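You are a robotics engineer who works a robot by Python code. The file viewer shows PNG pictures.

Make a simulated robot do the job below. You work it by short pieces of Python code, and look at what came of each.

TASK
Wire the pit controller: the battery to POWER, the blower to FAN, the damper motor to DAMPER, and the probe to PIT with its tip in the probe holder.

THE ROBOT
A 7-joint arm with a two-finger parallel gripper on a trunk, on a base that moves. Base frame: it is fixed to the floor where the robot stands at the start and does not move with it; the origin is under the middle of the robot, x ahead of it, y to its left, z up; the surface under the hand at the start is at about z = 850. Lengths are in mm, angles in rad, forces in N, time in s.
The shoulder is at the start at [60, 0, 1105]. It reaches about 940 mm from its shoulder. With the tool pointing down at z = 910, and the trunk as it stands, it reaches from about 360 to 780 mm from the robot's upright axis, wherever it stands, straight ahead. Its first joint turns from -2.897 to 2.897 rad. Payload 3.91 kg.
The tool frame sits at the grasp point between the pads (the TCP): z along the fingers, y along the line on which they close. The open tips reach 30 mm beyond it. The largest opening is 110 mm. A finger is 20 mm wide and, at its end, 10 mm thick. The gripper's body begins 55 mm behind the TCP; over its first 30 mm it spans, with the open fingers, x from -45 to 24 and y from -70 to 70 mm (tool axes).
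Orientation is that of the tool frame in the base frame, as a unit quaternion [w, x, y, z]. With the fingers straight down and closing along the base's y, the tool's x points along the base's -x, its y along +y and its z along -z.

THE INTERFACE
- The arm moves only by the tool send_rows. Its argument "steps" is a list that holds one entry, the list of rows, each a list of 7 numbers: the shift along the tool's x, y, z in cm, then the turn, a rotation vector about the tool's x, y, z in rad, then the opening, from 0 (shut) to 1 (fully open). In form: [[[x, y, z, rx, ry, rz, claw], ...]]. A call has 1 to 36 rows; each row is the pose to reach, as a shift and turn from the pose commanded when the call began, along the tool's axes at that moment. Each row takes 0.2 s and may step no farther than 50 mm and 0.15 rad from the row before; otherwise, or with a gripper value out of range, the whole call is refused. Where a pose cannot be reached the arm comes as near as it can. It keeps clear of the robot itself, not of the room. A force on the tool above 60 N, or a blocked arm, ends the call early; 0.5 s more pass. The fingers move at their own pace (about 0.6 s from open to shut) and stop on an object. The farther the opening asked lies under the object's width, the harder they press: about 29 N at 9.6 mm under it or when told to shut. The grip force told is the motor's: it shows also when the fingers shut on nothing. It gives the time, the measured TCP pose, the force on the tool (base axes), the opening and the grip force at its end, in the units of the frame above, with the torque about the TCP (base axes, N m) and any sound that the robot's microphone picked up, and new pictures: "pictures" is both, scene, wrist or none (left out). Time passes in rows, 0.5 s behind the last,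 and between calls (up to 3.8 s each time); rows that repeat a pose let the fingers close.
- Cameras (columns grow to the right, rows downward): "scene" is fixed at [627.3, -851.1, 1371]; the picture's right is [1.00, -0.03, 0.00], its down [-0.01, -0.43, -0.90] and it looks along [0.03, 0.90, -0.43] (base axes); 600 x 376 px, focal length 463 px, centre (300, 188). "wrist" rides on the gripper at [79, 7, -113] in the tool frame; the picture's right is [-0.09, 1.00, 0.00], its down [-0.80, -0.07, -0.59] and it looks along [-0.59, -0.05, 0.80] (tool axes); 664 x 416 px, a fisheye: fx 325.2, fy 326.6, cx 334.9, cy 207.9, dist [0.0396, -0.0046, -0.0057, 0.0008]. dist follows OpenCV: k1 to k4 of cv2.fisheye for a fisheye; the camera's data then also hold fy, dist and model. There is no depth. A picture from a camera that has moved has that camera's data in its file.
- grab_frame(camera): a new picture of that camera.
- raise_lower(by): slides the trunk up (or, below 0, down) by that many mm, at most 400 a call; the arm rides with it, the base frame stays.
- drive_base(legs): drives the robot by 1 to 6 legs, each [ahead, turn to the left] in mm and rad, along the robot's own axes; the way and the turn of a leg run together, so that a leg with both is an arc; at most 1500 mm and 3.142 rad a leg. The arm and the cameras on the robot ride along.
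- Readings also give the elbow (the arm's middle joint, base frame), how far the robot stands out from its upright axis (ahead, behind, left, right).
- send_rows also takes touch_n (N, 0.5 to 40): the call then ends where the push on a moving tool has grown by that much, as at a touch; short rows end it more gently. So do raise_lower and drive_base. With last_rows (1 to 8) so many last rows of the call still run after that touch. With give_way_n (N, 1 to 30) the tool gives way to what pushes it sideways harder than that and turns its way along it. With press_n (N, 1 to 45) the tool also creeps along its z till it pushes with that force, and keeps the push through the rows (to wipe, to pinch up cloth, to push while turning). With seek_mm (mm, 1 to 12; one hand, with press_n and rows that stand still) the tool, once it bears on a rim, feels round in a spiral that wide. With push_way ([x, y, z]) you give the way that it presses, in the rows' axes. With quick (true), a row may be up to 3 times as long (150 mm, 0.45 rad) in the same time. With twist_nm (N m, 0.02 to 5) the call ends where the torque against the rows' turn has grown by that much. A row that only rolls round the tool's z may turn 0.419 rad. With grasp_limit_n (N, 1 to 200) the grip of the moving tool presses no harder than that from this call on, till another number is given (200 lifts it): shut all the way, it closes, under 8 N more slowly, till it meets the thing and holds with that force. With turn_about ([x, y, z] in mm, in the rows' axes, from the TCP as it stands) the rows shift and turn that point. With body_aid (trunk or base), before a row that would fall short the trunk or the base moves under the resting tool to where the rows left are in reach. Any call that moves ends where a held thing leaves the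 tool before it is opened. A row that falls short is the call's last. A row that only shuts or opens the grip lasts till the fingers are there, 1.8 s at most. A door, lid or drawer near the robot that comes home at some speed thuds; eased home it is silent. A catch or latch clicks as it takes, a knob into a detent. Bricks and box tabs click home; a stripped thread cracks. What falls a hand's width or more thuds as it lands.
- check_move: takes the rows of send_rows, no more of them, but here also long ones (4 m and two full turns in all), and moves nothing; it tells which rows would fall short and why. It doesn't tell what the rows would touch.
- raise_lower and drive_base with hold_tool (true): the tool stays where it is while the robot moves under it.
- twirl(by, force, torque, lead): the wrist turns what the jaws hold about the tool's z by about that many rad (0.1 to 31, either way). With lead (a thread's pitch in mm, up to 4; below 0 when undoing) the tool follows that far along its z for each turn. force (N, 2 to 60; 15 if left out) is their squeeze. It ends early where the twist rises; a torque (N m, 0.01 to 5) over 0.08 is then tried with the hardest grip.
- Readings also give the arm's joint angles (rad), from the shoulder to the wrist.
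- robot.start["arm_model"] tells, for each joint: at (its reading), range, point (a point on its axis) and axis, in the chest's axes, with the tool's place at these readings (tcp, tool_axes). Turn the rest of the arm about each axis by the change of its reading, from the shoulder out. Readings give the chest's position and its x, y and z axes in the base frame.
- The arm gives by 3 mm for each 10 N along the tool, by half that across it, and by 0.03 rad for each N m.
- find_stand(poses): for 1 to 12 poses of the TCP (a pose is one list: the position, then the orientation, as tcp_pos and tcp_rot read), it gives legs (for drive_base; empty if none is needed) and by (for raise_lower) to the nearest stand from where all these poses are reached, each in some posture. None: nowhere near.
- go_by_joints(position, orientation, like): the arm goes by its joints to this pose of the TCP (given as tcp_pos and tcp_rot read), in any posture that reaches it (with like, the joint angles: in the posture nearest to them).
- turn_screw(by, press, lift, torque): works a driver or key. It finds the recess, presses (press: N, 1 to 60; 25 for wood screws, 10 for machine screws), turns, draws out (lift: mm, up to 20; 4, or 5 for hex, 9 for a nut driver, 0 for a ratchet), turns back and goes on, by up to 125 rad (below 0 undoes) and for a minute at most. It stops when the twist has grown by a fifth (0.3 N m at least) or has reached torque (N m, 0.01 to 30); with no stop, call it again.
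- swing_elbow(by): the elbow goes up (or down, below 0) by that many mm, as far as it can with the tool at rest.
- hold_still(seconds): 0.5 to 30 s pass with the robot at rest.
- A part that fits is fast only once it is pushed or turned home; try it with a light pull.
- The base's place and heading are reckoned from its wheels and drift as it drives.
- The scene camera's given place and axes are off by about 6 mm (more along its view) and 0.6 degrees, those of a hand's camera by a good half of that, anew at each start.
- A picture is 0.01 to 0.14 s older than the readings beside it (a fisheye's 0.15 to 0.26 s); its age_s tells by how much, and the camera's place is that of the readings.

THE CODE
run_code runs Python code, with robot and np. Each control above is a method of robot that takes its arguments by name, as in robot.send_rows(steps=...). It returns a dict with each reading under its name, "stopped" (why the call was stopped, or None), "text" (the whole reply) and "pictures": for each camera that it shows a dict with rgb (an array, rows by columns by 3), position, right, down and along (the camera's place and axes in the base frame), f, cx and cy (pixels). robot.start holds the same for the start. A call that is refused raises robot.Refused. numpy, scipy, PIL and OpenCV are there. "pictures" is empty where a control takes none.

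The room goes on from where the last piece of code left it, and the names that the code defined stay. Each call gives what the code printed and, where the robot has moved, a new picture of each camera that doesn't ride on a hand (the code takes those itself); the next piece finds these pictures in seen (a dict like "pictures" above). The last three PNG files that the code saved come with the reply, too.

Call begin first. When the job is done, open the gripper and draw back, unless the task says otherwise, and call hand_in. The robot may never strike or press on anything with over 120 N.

Request:
begin()

```text
The code runs in /workdir/runs/start0.
t: 0.0
tcp_pos: [402.8, -82.9, 1179.7]
tcp_rot: [0.0, 0.001, 1.0, 0.0]
force: [1.1, 1.1, 0.2]
moment: [0.03, -0.01, 0.03]
finger_gap: 110.1
grasp_force: 0.1
joint angles: [0.4, -0.058, 0.155, 2.03, 0.009, 1.169, -0.248]
elbow: [75.8, -1.1, 1488.0]
trunk travel left (down, up): [-550.0, 60.0]
robot x, y, heading: [3.6, 3.7, 0.003]
stands out: [452.0, 250.0, 258.0, 258.0]
chest position: [0.2, -0.2, 1105.4]
chest axes: [[1.0, 0.0, 0.0], [0.0, 1.0, -0.0001], [0.0, 0.0001, 1.0]]
at 0 s; pictures: scene
```

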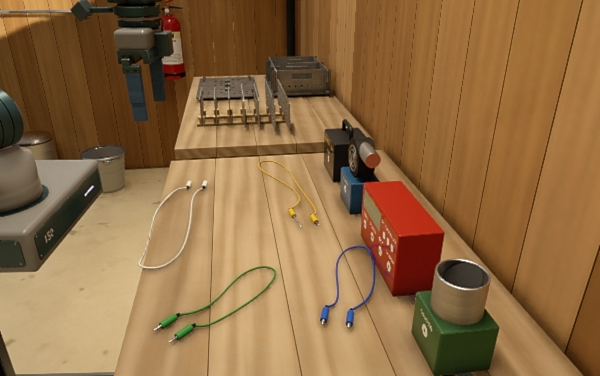

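```python
from PIL import Image
import cv2, json
print(robot.start.keys())
for k,v in robot.start.items():
    if k not in('pictures',): print(k, v)
s=robot.grab_frame(camera='scene'); w=robot.grab_frame(camera='wrist')
print(s.keys())
for r in (s,w):
    for n,p in r['pictures'].items():
        print(n,{k:v for k,v in p.items() if k!='rgb'})
Image.fromarray(s['pictures']['scene']['rgb']).resize((1800,1128),Image.LANCZOS).save('s.png')
Image.fromarray(w['pictures']['wrist']['rgb']).resize((1328,832),Image.LANCZOS).save('w.png')
```

```text
dict_keys(['stopped', 'text', 't', 'tcp_pos', 'tcp_rot', 'force', 'moment', 'finger_gap', 'grasp_force', 'joint angles', 'elbow', 'trunk travel left (down, up)', 'robot x, y, heading', 'stands out', 'chest position', 'chest axes', 'pictures', 'arm_model'])
stopped None
text t: 0.0
tcp_pos: [402.8, -82.9, 1179.7]
tcp_rot: [0.0, 0.001, 1.0, 0.0]
force: [1.1, 1.1, 0.2]
moment: [0.03, -0.01, 0.03]
finger_gap: 110.1
grasp_force: 0.1
joint angles: [0.4, -0.058, 0.155, 2.03, 0.009, 1.169, -0.248]
elbow: [75.8, -1.1, 1488.0]
trunk travel left (down, up): [-550.0, 60.0]
robot x, y, heading: [3.6, 3.7, 0.003]
stands out: [452.0, 250.0, 258.0, 258.0]
chest position: [0.2, -0.2, 1105.4]
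chest axes: [[1.0, 0.0, 0.0], [0.0, 1.0, -0.0001], [0.0, 0.0001, 1.0]]
t 0.0
tcp_pos [402.8, -82.9, 1179.7]
tcp_rot [0.0, 0.001, 1.0, 0.0]
force [1.1, 1.1, 0.2]
moment [0.03, -0.01, 0.03]
finger_gap 110.1
grasp_force 0.1
joint angles [0.4, -0.058, 0.155, 2.03, 0.009, 1.169, -0.248]
elbow [75.8, -1.1, 1488.0]
trunk travel left (down, up) [-550.0, 60.0]
robot x, y, heading [3.6, 3.7, 0.003]
stands out [452.0, 250.0, 258.0, 258.0]
chest position [0.2, -0.2, 1105.4]
chest axes [[1.0, 0.0, 0.0], [0.0, 1.0, -0.0001], [0.0, 0.0001, 1.0]]
arm_model {'at': [0.40003, -0.05742, 0.15533, 2.02912, 0.00925, 1.1685, -0.24766], 'range': [[-2.86234, 2.86234], [-1.46608, 2.05949], [-2.56563, 2.56563], [0.03491, 2.56563], [-2.86234, 2.86234], [-2.00713, 2.00713], [-3.00197, 3.00197]], 'point': [[60.0, -0.1, -159.9], [60.0, -0.1, 0.1], [54.0, 2.5, 113.9], [76.5, -0.7, 381.6], [190.8, -29.4, 372.6], [403.2, -83.3, 279.5], [403.2, -83.4, 209.5]], 'axis': [[0.0, 0.0001, -1.0], [0.3895, 0.921, 0.0001], [-0.0529, 0.0223, 0.9984], [0.2425, 0.9701, -0.0088], [0.8921, -0.2266, -0.3909], [0.246, 0.9693, -0.0004], [0.0005, -0.0005, -1.0]], 'slides': [False, False, False, False, False, False, False], 'tcp': [403.3, -83.4, 74.5], 'tool_axes': [[-1.0, 0.001, -0.0005], [0.001, 1.0, -0.0005], [0.0005, -0.0005, -1.0]]}
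dict_keys(['stopped', 'text', 'taken', 'pictures'])
scene {'position': array([ 627.3, -851.1, 1371. ]), 'right': array([ 0.9995, -0.032 ,  0.    ]), 'down': array([-0.0137, -0.4282, -0.9036]), 'along': array([ 0.0289,  0.9031, -0.4284]), 'f': 462.7, 'cx': 300.0, 'cy': 188.0, 'age_s': 0.056}
wrist {'position': array([ 325.3,  -75. , 1291.5]), 'right': array([ 8.960e-02,  9.959e-01, -7.000e-04]), 'down': array([ 0.7998, -0.0716,  0.596 ]), 'along': array([ 0.5936, -0.0539, -0.803 ]), 'f': 325.2, 'cx': 334.9, 'cy': 207.9, 'fy': 326.6, 'dist': array([ 0.0396, -0.0046, -0.0057,  0.0008]), 'model': 'fisheye', 'age_s': 0.235}
at 0 s; pictures: s.png, w.png
```

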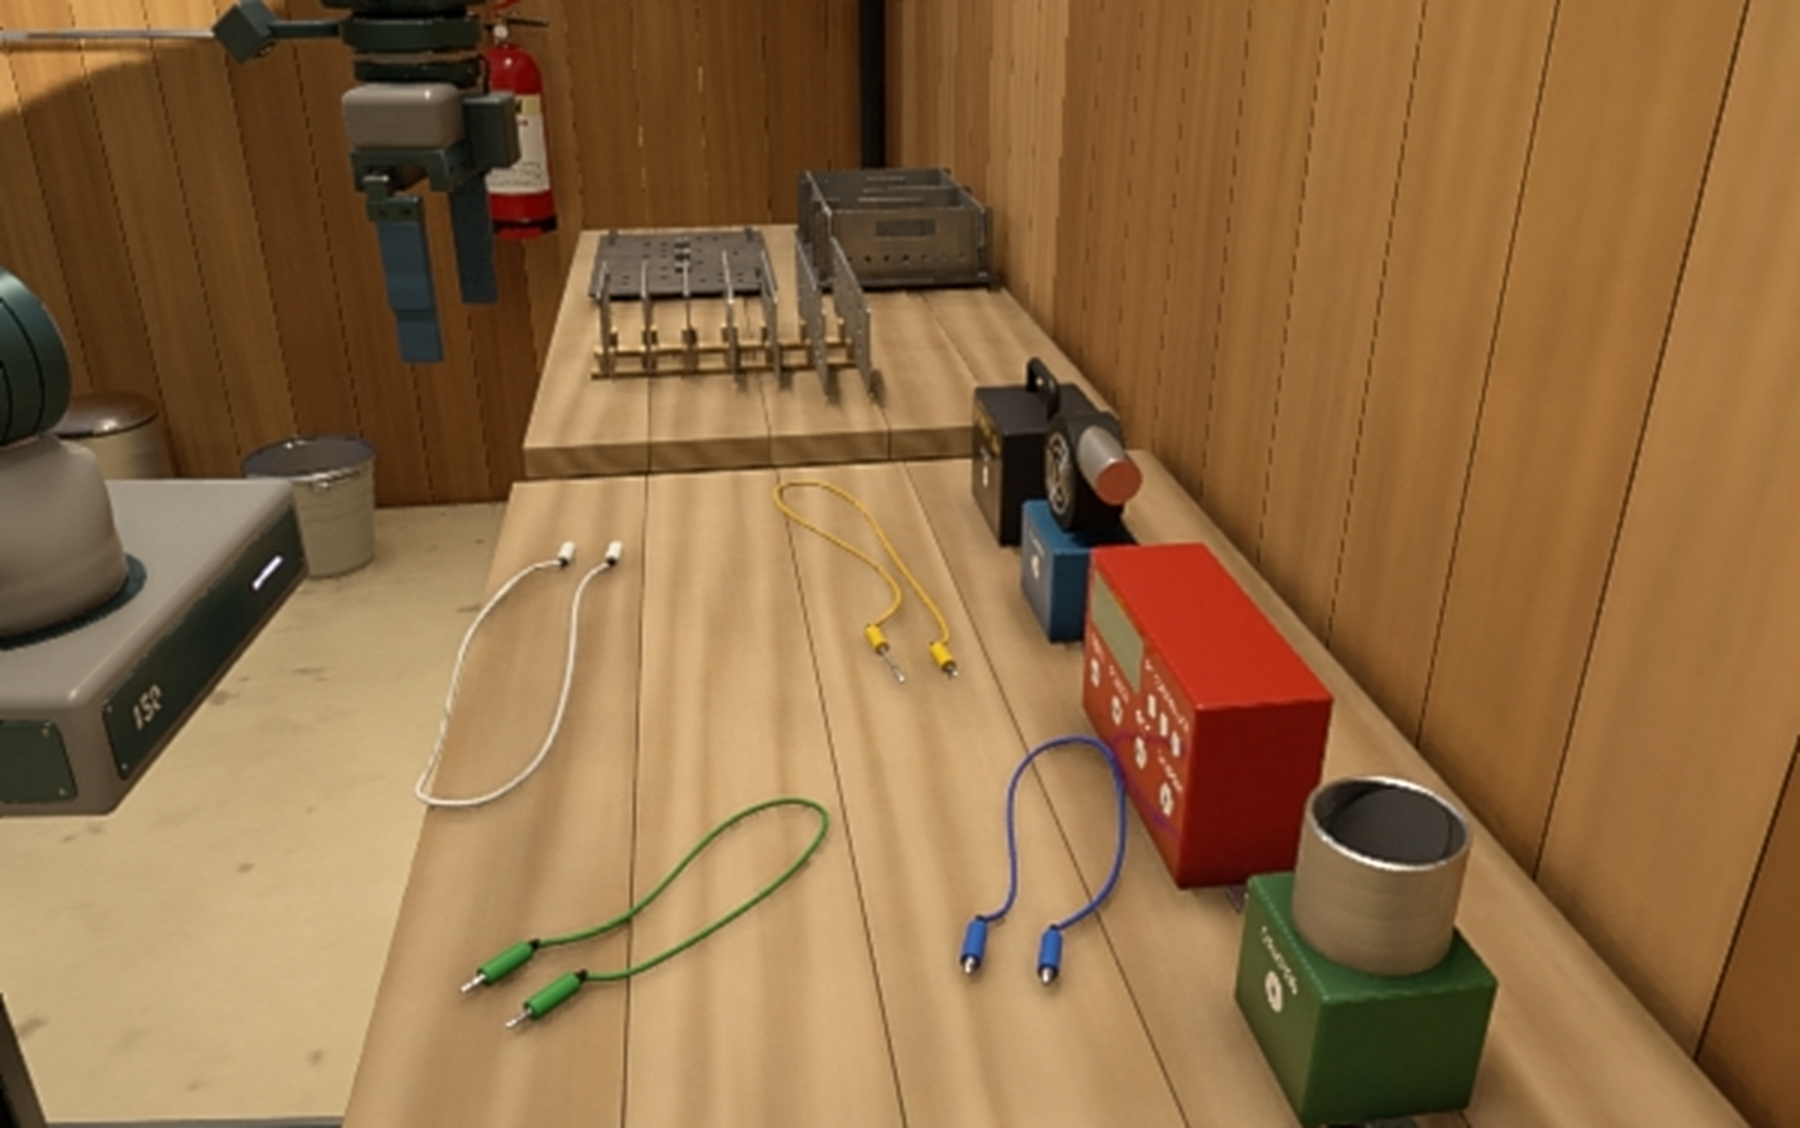

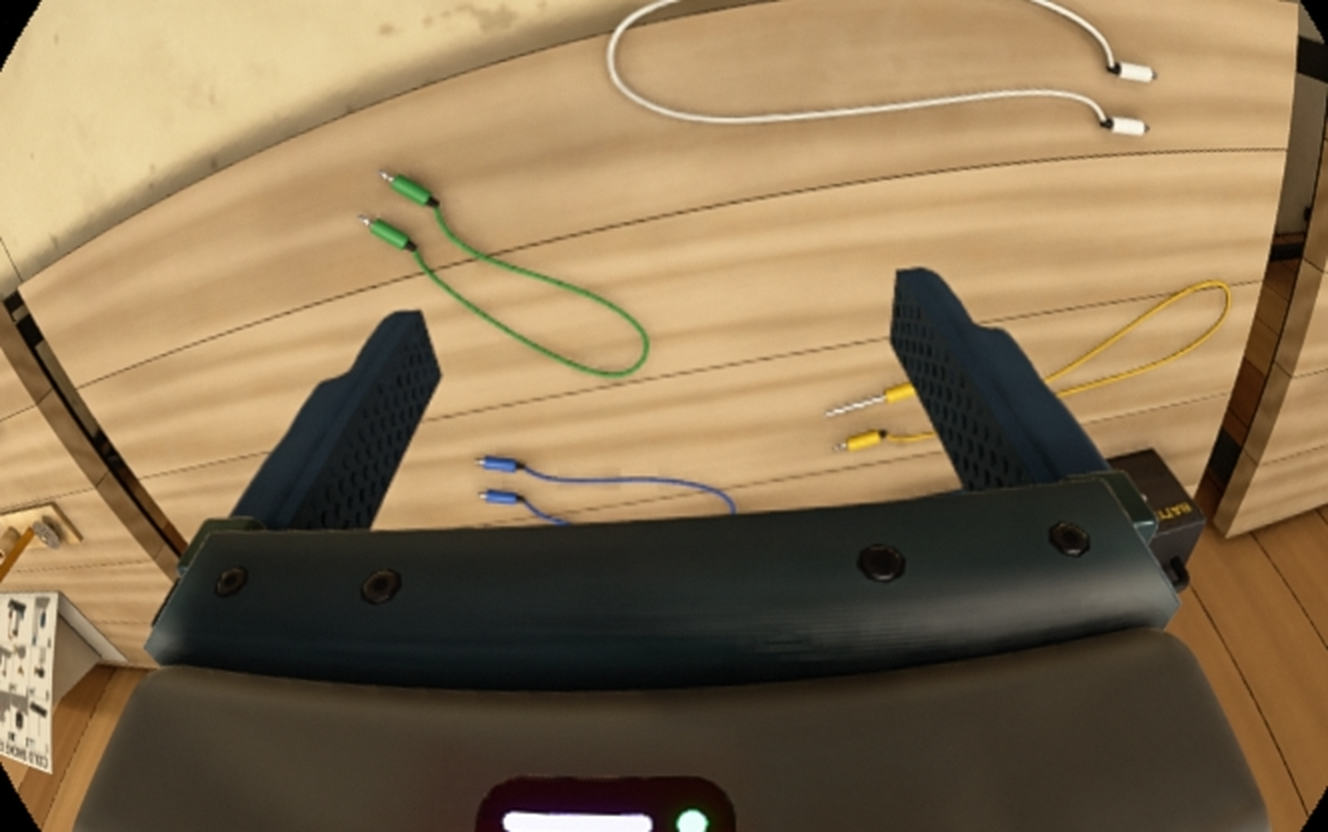

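```python
from scipy.spatial.transform import Rotation as Rot, Slerp
np.set_printoptions(precision=2,suppress=True,linewidth=160)
def q2R(q): return Rot.from_quat([q[1],q[2],q[3],q[0]]).as_matrix()
def R2q(R):
    q=Rot.from_matrix(R).as_quat(); return [float(q[3]),float(q[0]),float(q[1]),float(q[2])]
def ray(p,u,v):
    if p.get('model')=='fisheye':
        x=(u-p['cx'])/p['f']; y=(v-p['cy'])/p['fy']; td=np.hypot(x,y); th=td; k=p['dist']
        for _ in range(20):
            th=td/(1+k[0]*th**2+k[1]*th**4+k[2]*th**6+k[3]*th**8)
        s=np.sin(th)/max(td,1e-9); d=np.array([x*s,y*s,np.cos(th)])
    else:
        d=np.array([(u-p['cx'])/p['f'],(v-p['cy'])/p['f'],1.]); d/=np.linalg.norm(d)
    return d[0]*p['right']+d[1]*p['down']+d[2]*p['along']
def proj(p,X):
    X=np.asarray(X,float); d=X-p['position']; c=np.stack([d@p['right'],d@p['down'],d@p['along']],-1)
    if p.get('model')=='fisheye':
        r=np.hypot(c[...,0],c[...,1]); th=np.arctan2(r,c[...,2]); k=p['dist']
        td=th*(1+k[0]*th**2+k[1]*th**4+k[2]*th**6+k[3]*th**8); s=td/np.maximum(r,1e-9)
        return np.stack([p['cx']+p['f']*c[...,0]*s,p['cy']+p['fy']*c[...,1]*s],-1)
    return np.stack([p['cx']+p['f']*c[...,0]/c[...,2],p['cy']+p['f']*c[...,1]/c[...,2]],-1)
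def onz(p,u,v,z=850):
    d=ray(p,u,v); return p['position']+d*(z-p['position'][2])/d[2]
def onx(p,u,v,x):
    d=ray(p,u,v); return p['position']+d*(x-p['position'][0])/d[0]
def tri(obs):
    A=np.zeros((3,3));b=np.zeros(3)
    for p,u,v in obs:
        d=ray(p,u,v);d/=np.linalg.norm(d);M=np.eye(3)-np.outer(d,d);A+=M;b+=M@p['position']
    X=np.linalg.solve(A,b)
    return X,[np.round(proj(p,X)-[u,v],1) for p,u,v in obs]
S0=s['pictures']['scene']; W0=w['pictures']['wrist']
for n,(u,v) in dict(ctlFR=(1180,888),ctlFL=(1085,712),ctlBR=(1300,875),grnFR=(1305,1125),grnFL=(1237,995),bluFR=(1052,642),bluFL=(1022,580),batFR=(1003,546),batFL=(975,485),tabL=(512,484),tabR=(1145,452),tabN=(345,1125)).items():
    print(n,onz(S0,u/3-.33,v/3-.33))
for n,(u,v),(a,b) in [('g1',(505,962),(411,189)),('g2',(553,996),(389,233)),('b1',(974,942),(501,464)),('b2',(1050,952),(503,497)),('w1',(567,552),(1135,72)),('w2',(614,552),(1127,126)),('y2',(943,657),(863,440))]:
    print(n,tri([(S0,u/3-.33,v/3-.33),(W0,a/2-.25,b/2-.25)]))
```

```text
ctlFR [ 812.16 -200.92  850.  ]
ctlFL [786.3   -2.64 850.  ]
ctlBR [ 886.18 -191.16  850.  ]
grnFR [ 833.8  -377.35  850.  ]
grnFL [ 823.4 -290.1  850. ]
bluFR [776.32 102.5  850.  ]
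bluFL [765.09 213.89 850.  ]
batFR [755.71 284.23 850.  ]
batFL [742.18 430.97 850.  ]
tabL [280.05 448.42 850.  ]
tabR [929.34 517.78 850.  ]
tabN [ 379.62 -362.81  850.  ]
g1 (array([ 432.28, -266.4 ,  861.63]), [array([-1.5,  0.5]), array([0.9, 1.4])])
g2 (array([ 462.42, -292.75,  861.12]), [array([-1.7,  0.6]), array([1. , 1.5])])
b1 (array([ 684.63, -258.72,  861.17]), [array([-0.8,  0.7]), array([0.5, 0.9])])
b2 (array([ 725.06, -267.56,  860.72]), [array([-0.8,  0.8]), array([0.4, 0.9])])
w1 (array([369.28, 257.45, 861.11]), [array([-0.7,  0.4]), array([0.5, 1.2])])
w2 (array([410.54, 256.58, 860.95]), [array([-0.5,  0.3]), array([0.4, 1. ])])
y2 (array([687.19,  62.19, 859.33]), [array([-0.4,  0.5]), array([0.3, 0.8])])
at 0 s; pictures: none, as the robot has not moved
```

```python
st={'r':robot.start,'claw':1.0}
def P(): return np.array(st['r']['tcp_pos'],float)
def RR(): return q2R(st['r']['tcp_rot'])
def Rz(a): return Rot.from_euler('z',a,degrees=True).as_matrix()
def Ry(a): return Rot.from_euler('y',a,degrees=True).as_matrix()
def Rx(a): return Rot.from_euler('x',a,degrees=True).as_matrix()
RD=np.array([[-1,0,0],[0,1,0],[0,0,-1.]])
def ori(yaw=0,tilt=0,flip=False):
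    R=Rz(yaw)@Ry(-tilt)@RD
    return R@Rz(180) if flip else R
def rep(r):
    st['r']=r
    extra=[l for l in r['text'].split('\n') if not any(l.startswith(k) for k in ('t:','tcp_','force:','moment','finger_gap','grasp_force','joint angles','elbow','trunk travel','robot x','stands out','chest'))]
    print('t',r['t'],'pos',r['tcp_pos'],'F',r['force'],'M',r['moment'],'gap',r['finger_gap'],'gf',r['grasp_force'],'stop',r['stopped'],extra if extra else '')
    return r
def mkrows(way,claw,step=30,astep=0.1,p0=None,R0=None):
    p0=P() if p0 is None else p0; R0=RR() if R0 is None else R0
    rows=[];pp,Rp=p0,R0
    for p,R in way:
        p=np.array(p,float); R=Rp if R is None else R
        rv=Rot.from_matrix(Rp.T@R).as_rotvec()
        n=int(max(1,np.ceil(np.linalg.norm(p-pp)/step),np.ceil(np.linalg.norm(rv)/astep)))
        for i in range(1,n+1):
            pi=pp+(p-pp)*i/n; Ri=Rp@Rot.from_rotvec(rv*i/n).as_matrix()
            rows.append([*map(float,R0.T@(pi-p0)/10),*map(float,Rot.from_matrix(R0.T@Ri).as_rotvec()),float(claw)])
        pp,Rp=p,R
    return rows
def go(p,R=None,claw=None,step=30,astep=0.1,hold=1,check=True,**kw):
    if claw is not None: st['claw']=claw
    R=RR() if R is None else R
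    rows=mkrows([(p,R)],st['claw'],step,astep)
    if len(rows)+hold>36:
        p0,R0=P(),RR(); rv=Rot.from_matrix(R0.T@R).as_rotvec()
        r=go((p0+np.array(p))/2,R0@Rot.from_rotvec(rv/2).as_matrix(),None,step,astep,0,**kw)
        if r['stopped']: return r
        return go(p,R,None,step,astep,hold,**kw)
    rows+= [rows[-1]]*hold
    return rep(robot.send_rows(steps=[rows],**kw))
def chk(way):
    rows=mkrows(way,st['claw'],step=200,astep=0.5)
    print(robot.check_move(steps=[rows])['text'])
def W():
    return robot.grab_frame(camera='wrist')['pictures']['wrist']
def S():
    return robot.grab_frame(camera='scene')['pictures']['scene']
def show(p,name,box=None,k=2,rot=False):
    im=Image.fromarray(p['rgb'])
    if box is not None: im=im.crop(box)
    im=im.resize((im.width*k,im.height*k),Image.BICUBIC)
    if rot: im=im.rotate(180)
    im.save(name)
chk([((640,-100,1020),ori(0,45))])
go((640,-100,1020),ori(0,45))
print(st['r']['joint angles'],st['r']['elbow'])
W1=W(); show(W1,'w.png',rot=True)
```

```text
every row is in reach
t 2.7 pos [641.5, -101.5, 1019.8] F [0.3, -0.6, -0.5] M [0.05, -0.02, 0.02] gap 110.1 gf 0.1 stop None ["joints allow a turn about the tool's z of: [5.585, -5.236]"]
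[0.609, 0.529, 0.471, 2.026, 0.243, -0.138, -0.541] [250.1, -113.4, 1416.6]
at 3 s; pictures: scene, w.png
```

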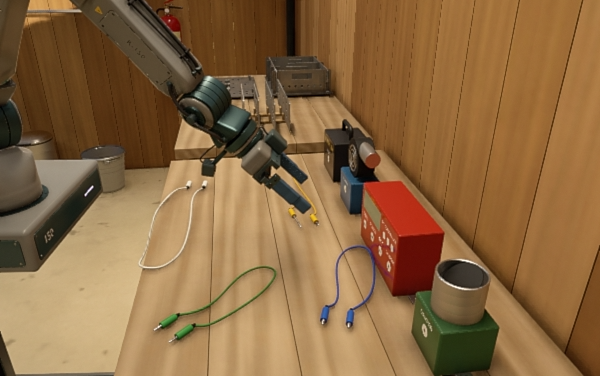

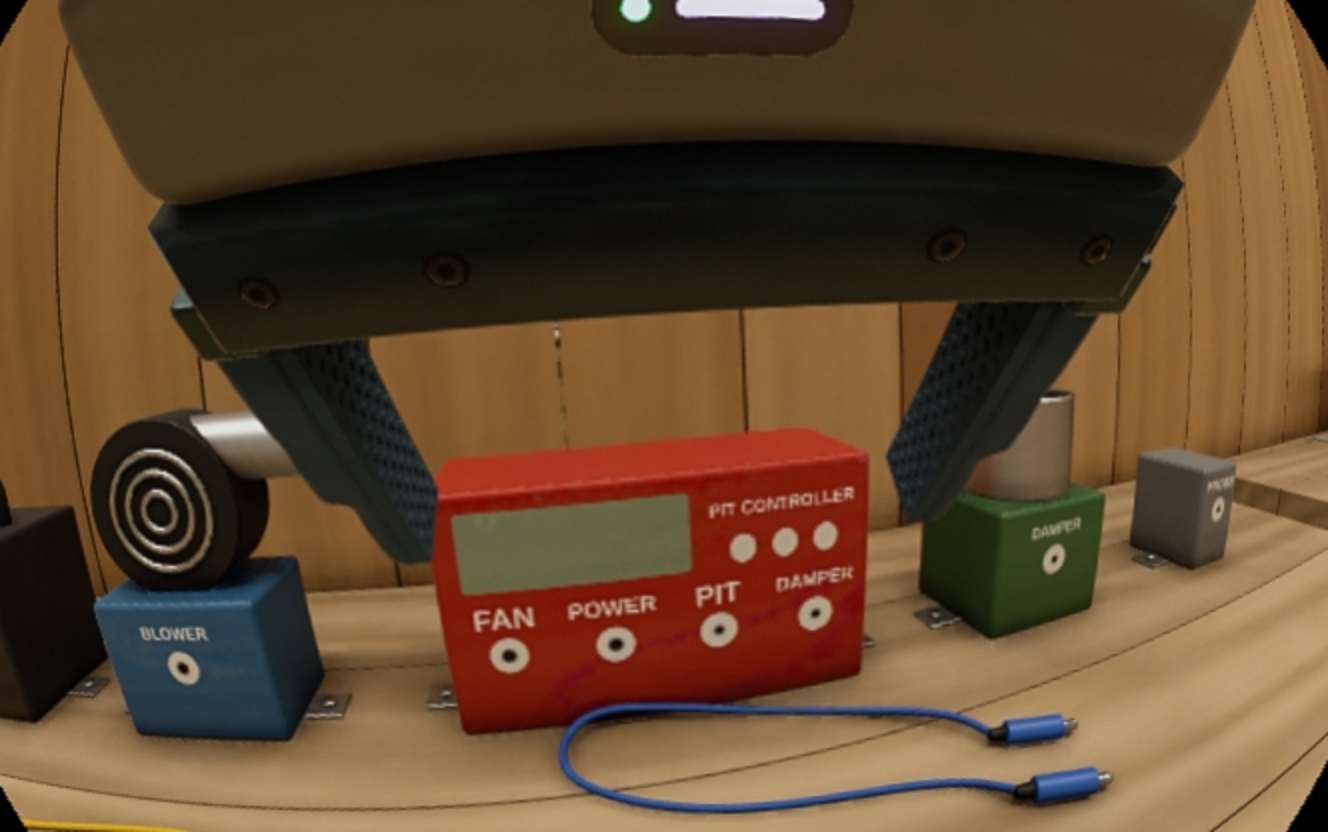

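```python
pics={'W0':W0,'W1':W1}
poses={'W0':(np.array(robot.start['tcp_pos']),q2R(robot.start['tcp_rot'])),'W1':(P(),RR())}
def snap(name,k=2,rot=True,save=True):
    r=robot.hold_still(seconds=0.5); st['r']=r
    p=W(); pics[name]=p; poses[name]=(P(),RR())
    if save: show(p,name+'.png',k=k,rot=rot)
    return p
go((730,-105,950),ori(7,40)); snap('c1')
go((690,-105,990),ori(7,40))
go((690,155,990),ori(7,40))
go((705,155,950),ori(7,40)); snap('bl1')
go((680,155,980),ori(7,40))
go((670,350,980),ori(7,40))
go((685,350,950),ori(7,40)); snap('ba1')
```

```text
t 4.2 pos [730.1, -103.4, 949.4] F [0.0, 1.2, -0.1] M [-0.03, -0.01, 0.03] gap 110.1 gf 0.1 stop None ["joints allow a turn about the tool's z of: [4.712, -3.84]"]
t 5.7 pos [689.6, -105.9, 990.5] F [0.9, 0.5, 0.0] M [0.0, -0.02, 0.03] gap 110.1 gf 0.0 stop None ["joints allow a turn about the tool's z of: [4.712, -3.84]"]
t 8.0 pos [689.3, 156.5, 991.4] F [0.2, -0.3, -0.2] M [-0.01, 0.02, 0.05] gap 110.1 gf 0.1 stop None ["joints allow a turn about the tool's z of: [4.189, -4.538]"]
t 9.0 pos [703.2, 155.1, 949.5] F [-0.3, 0.3, 0.8] M [-0.02, 0.01, -0.01] gap 110.1 gf 0.0 stop None ["joints allow a turn about the tool's z of: [4.538, -5.585]"]
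t 10.4 pos [682.6, 156.3, 978.5] F [-0.4, 0.3, 0.3] M [0.02, -0.02, -0.01] gap 110.1 gf 0.2 stop None ["joints allow a turn about the tool's z of: [4.538, -4.887]"]
t 12.3 pos [669.7, 350.0, 980.1] F [0.1, 0.7, -0.1] M [0.01, 0.01, -0.02] gap 110.1 gf 0.0 stop None ["joints allow a turn about the tool's z of: [3.316, -4.538]"]
t 13.3 pos [684.5, 349.2, 950.1] F [0.7, -0.6, 0.6] M [0.0, -0.01, 0.03] gap 110.1 gf 0.1 stop None ["joints allow a turn about the tool's z of: [3.316, -4.538]"]
at 14 s; pictures: scene, c1.png, bl1.png, ba1.png
```

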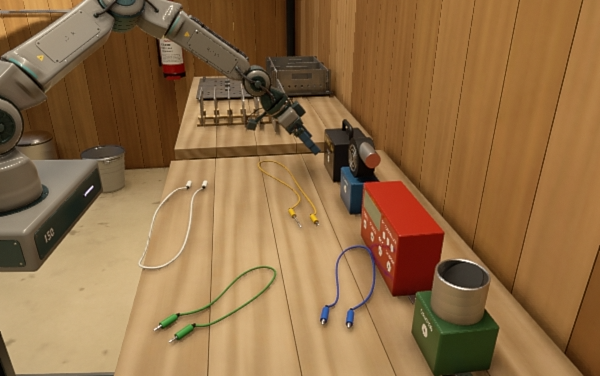

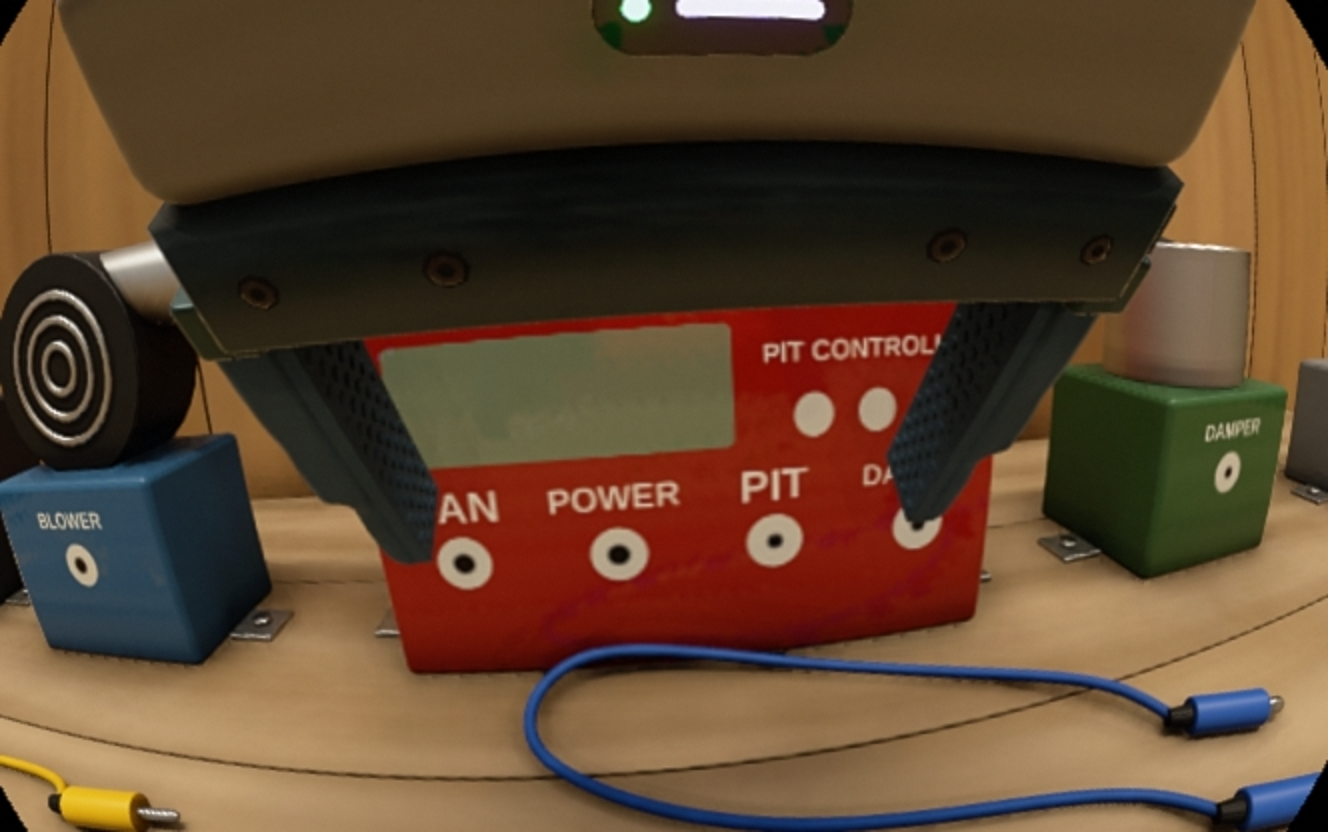

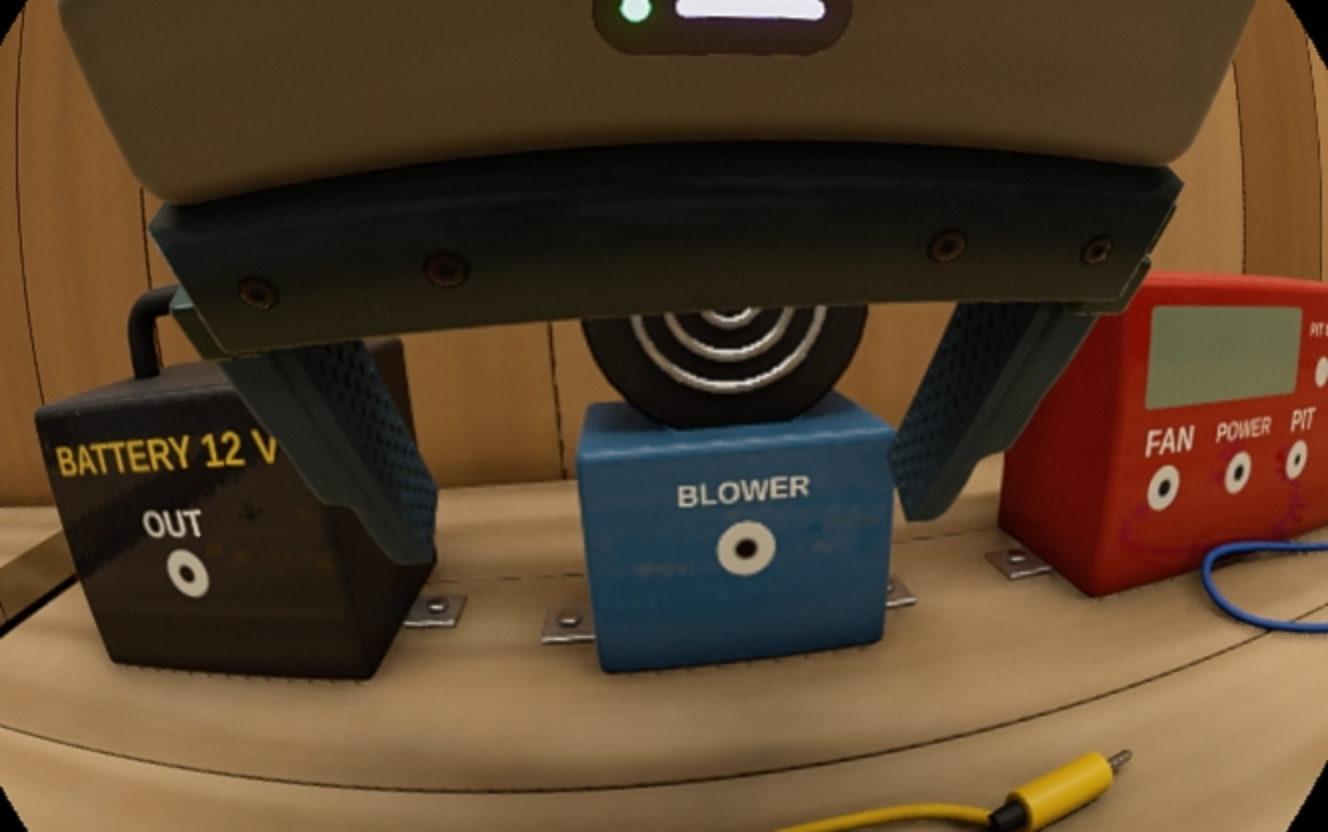

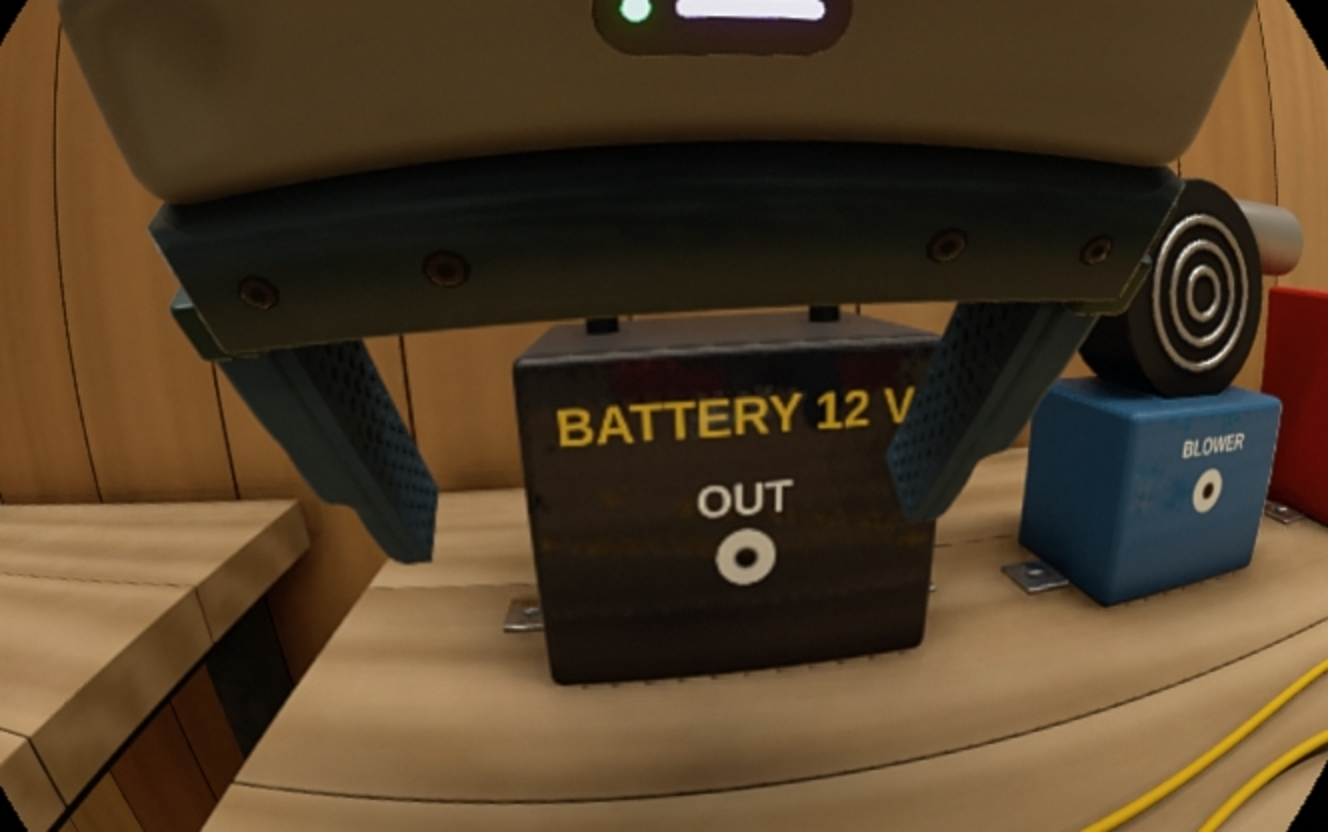

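```python
go((640,350,1000),ori(7,30)); snap('ba2',save=False)
go((660,150,1000),ori(7,25)); snap('bl2',save=False)
go((690,-40,1000),ori(7,20)); snap('c2',save=False)
go((700,-200,1000),ori(7,25)); snap('c3')
go((720,-330,990),ori(7,35))
go((755,-330,950),ori(7,40)); snap('d1')
go((730,-330,980),ori(7,40))
chk([((740,-500,980),ori(7,40)),((770,-500,950),ori(7,40))])
go((740,-500,980),ori(7,40)); snap('p1')
```

```text
t 15.0 pos [639.3, 350.3, 1000.6] F [0.6, -0.1, 0.8] M [0.0, 0.0, 0.0] gap 110.1 gf 0.1 stop None ["joints allow a turn about the tool's z of: [3.316, -4.189]"]
t 17.5 pos [658.3, 148.2, 998.8] F [0.0, -0.5, 0.7] M [0.02, -0.05, -0.01] gap 110.1 gf 0.0 stop None ["joints allow a turn about the tool's z of: [3.665, -4.014]"]
t 19.9 pos [690.0, -37.6, 1000.8] F [0.3, -0.1, 0.4] M [0.01, 0.0, -0.02] gap 110.1 gf 0.1 stop None ["joints allow a turn about the tool's z of: [4.014, -3.491]"]
t 22.3 pos [699.4, -201.2, 999.4] F [0.3, 0.5, 0.2] M [0.04, 0.02, -0.01] gap 110.1 gf 0.0 stop None ["joints allow a turn about the tool's z of: [4.189, -3.142]"]
t 24.3 pos [721.2, -331.0, 989.4] F [-1.0, -0.3, 0.5] M [0.0, 0.01, 0.0] gap 110.1 gf 0.0 stop None ["joints allow a turn about the tool's z of: [4.363, -2.793]"]
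t 25.3 pos [755.3, -329.4, 951.0] F [0.1, 0.6, 0.5] M [0.01, 0.02, 0.0] gap 110.1 gf 0.0 stop None ["joints allow a turn about the tool's z of: [4.363, -2.793]"]
t 26.8 pos [731.3, -329.4, 978.9] F [-0.1, -0.2, 0.0] M [-0.02, -0.02, 0.01] gap 110.1 gf 0.0 stop None ["joints allow a turn about the tool's z of: [4.538, -2.793]"]
would fall short: row 1, 2 (row 1: the arm is stretched; short by 30.0 mm and 0.0 rad; no clear posture reaches the last pose from here; it does with the base 200.0 mm ahead and 0.0 to the left; with body_aid the robot looks for a place from which the rows are in reach)
t 28.5 pos [737.1, -472.2, 978.3] F [-0.5, -0.2, 0.7] M [0.01, -0.04, 0.0] gap 110.1 gf 0.0 stop None ['out of reach, approached as far as the arm can: row 6 (row 6: the arm is stretched; short by 30.0 mm and 0.0 rad)', "joints allow a turn about the tool's z of: [4.014, -1.92]"]
at 29 s; pictures: scene, c3.png, d1.png, p1.png
```

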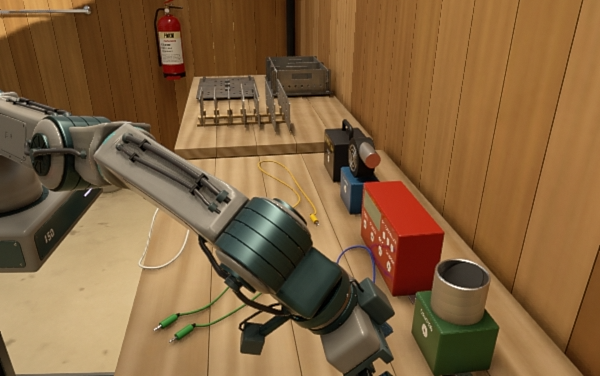

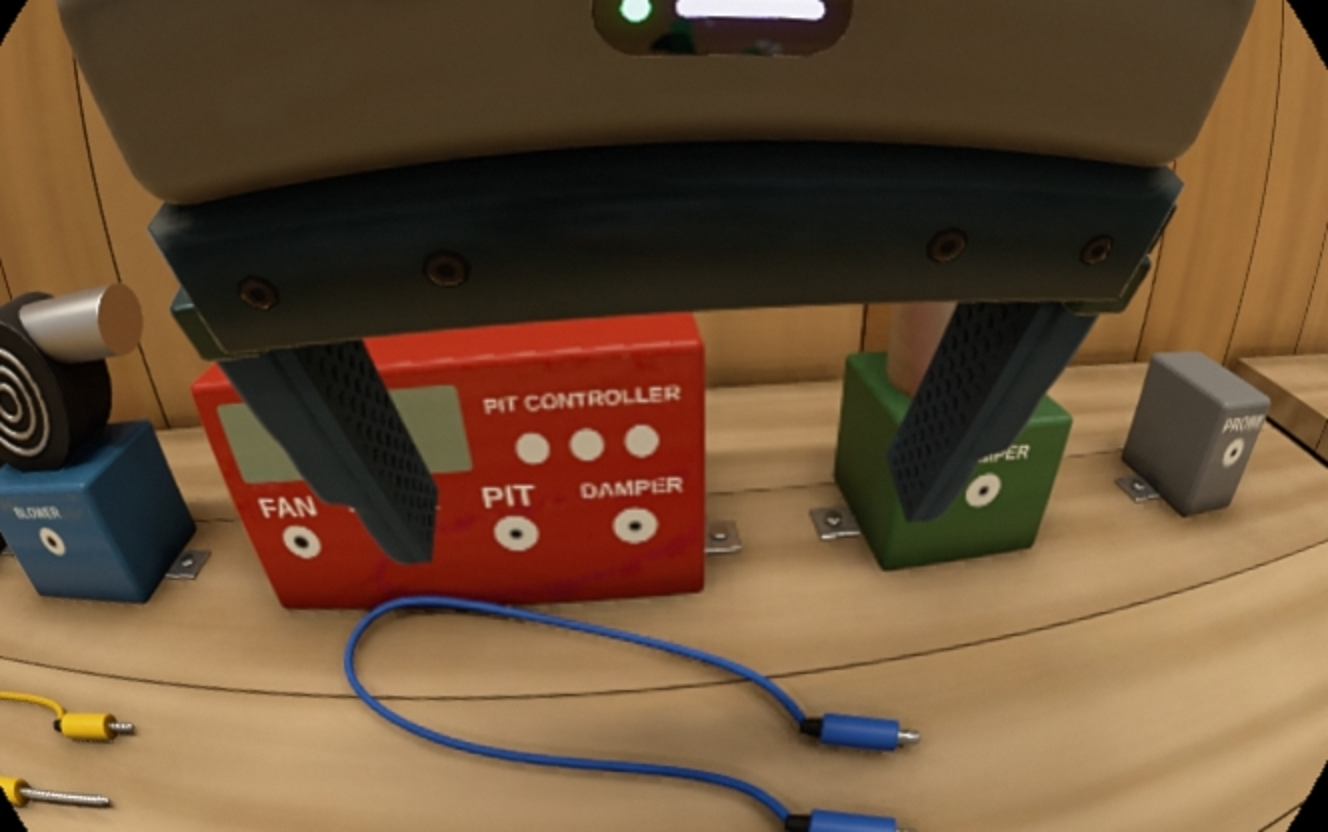

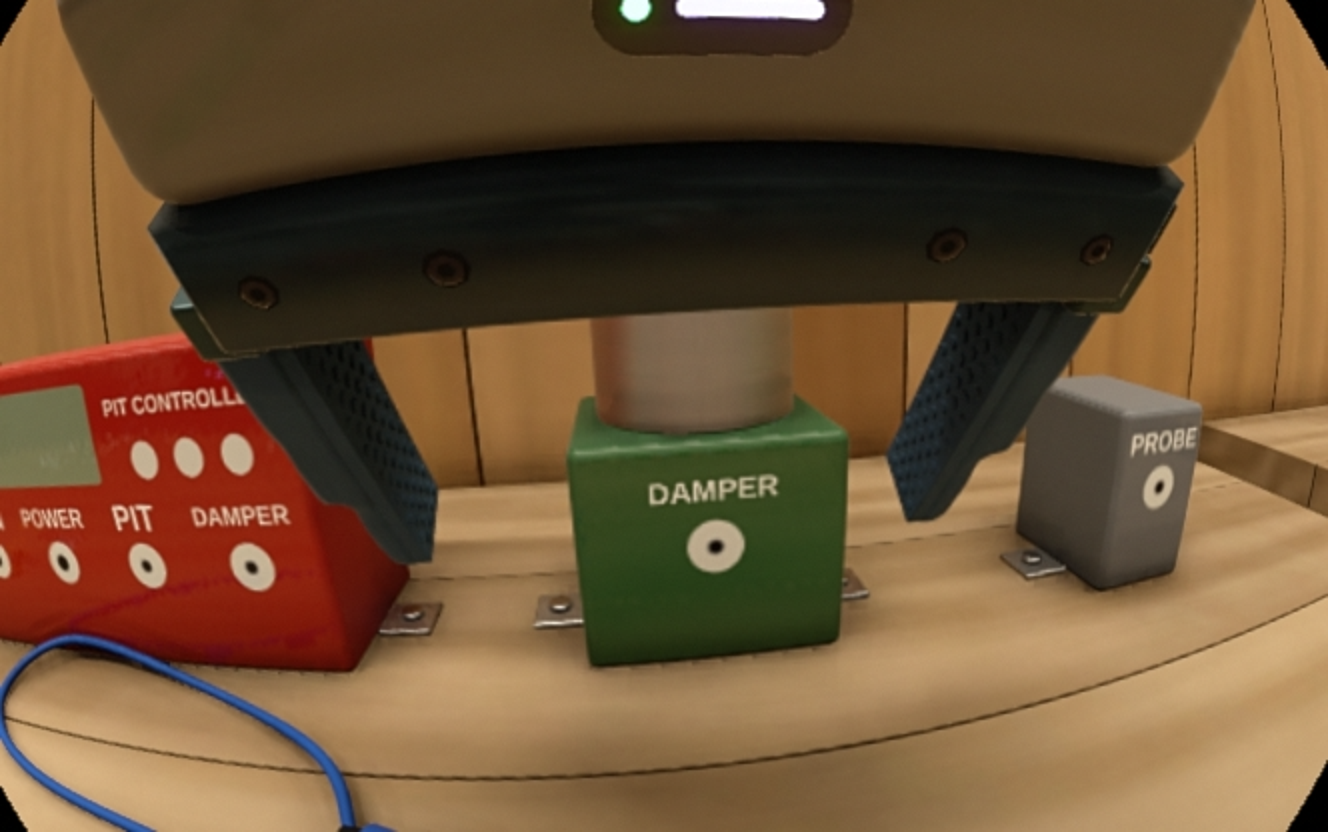

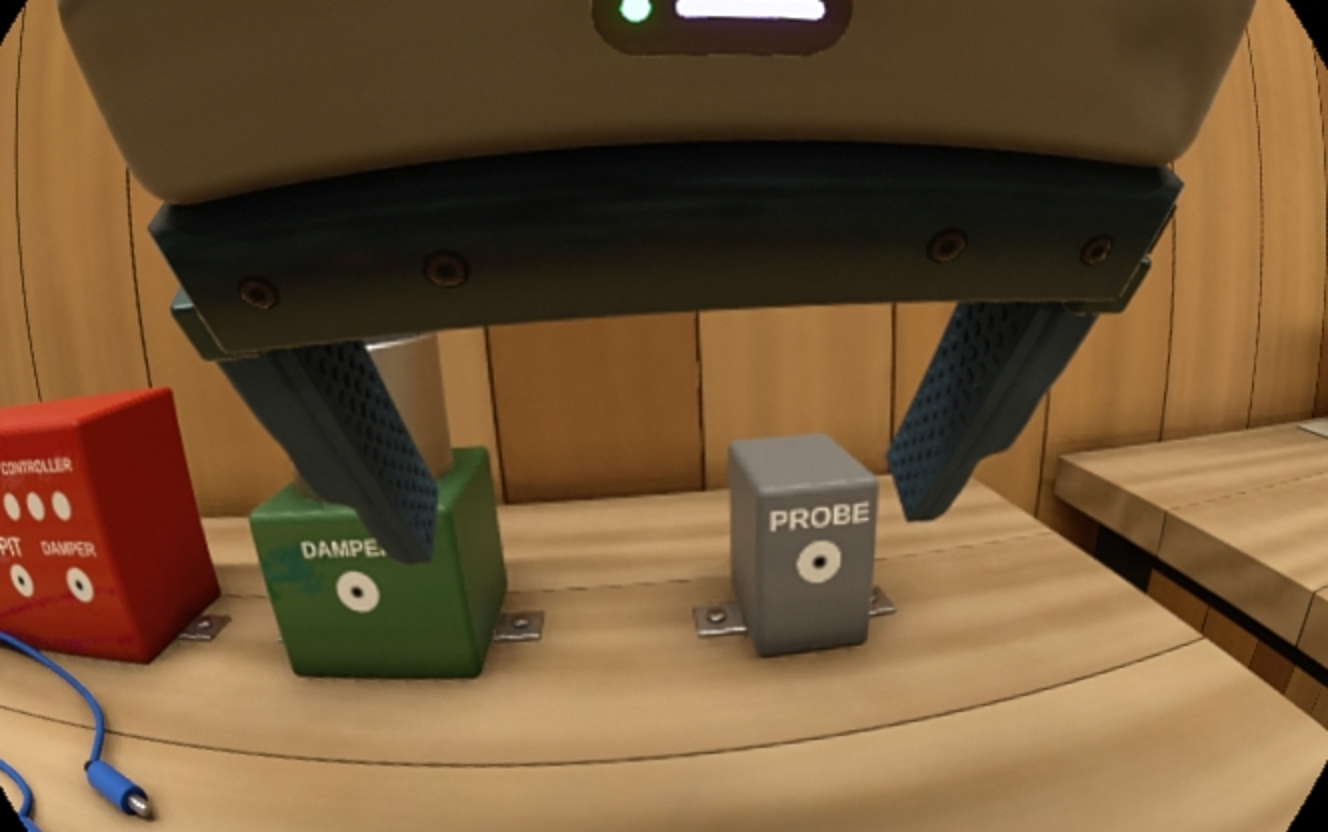

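```python
go((660,-280,960),ori(7,20)); 
go((715,-270,940),ori(7,15)); snap('pb')
go((600,-280,980),ori(7,10))
go((470,-285,940),ori(7,0)); snap('pg')
go((470,-100,1000),ori(7,0))
go((660,65,940),ori(7,10)); snap('py')
```

```text
t 31.0 pos [658.8, -280.7, 959.9] F [0.2, 0.1, -0.1] M [-0.05, 0.02, 0.01] gap 110.1 gf 0.1 stop None ["joints allow a turn about the tool's z of: [4.363, -2.967]"]
t 32.3 pos [713.3, -268.7, 939.6] F [0.4, -0.8, -0.2] M [-0.01, 0.02, -0.02] gap 110.1 gf 0.0 stop None ["joints allow a turn about the tool's z of: [4.014, -2.793]"]
t 34.3 pos [602.2, -279.5, 980.6] F [0.5, -0.6, 0.2] M [0.0, -0.01, 0.05] gap 110.1 gf 0.1 stop None ["joints allow a turn about the tool's z of: [4.363, -2.967]"]
t 35.8 pos [468.8, -285.2, 941.4] F [0.2, -0.3, -0.9] M [0.01, 0.0, -0.03] gap 110.1 gf 0.1 stop None ["joints allow a turn about the tool's z of: [4.712, -3.142]"]
t 38.4 pos [471.1, -100.9, 1000.3] F [0.3, -0.2, 1.5] M [0.03, 0.02, 0.01] gap 110.1 gf 0.1 stop None ["joints allow a turn about the tool's z of: [4.363, -3.665]"]
t 40.7 pos [660.3, 65.8, 938.1] F [0.6, -0.7, -0.1] M [0.0, -0.03, -0.02] gap 110.1 gf 0.0 stop None ["joints allow a turn about the tool's z of: [3.84, -3.665]"]
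at 41 s; pictures: scene, pb.png, pg.png, py.png
```

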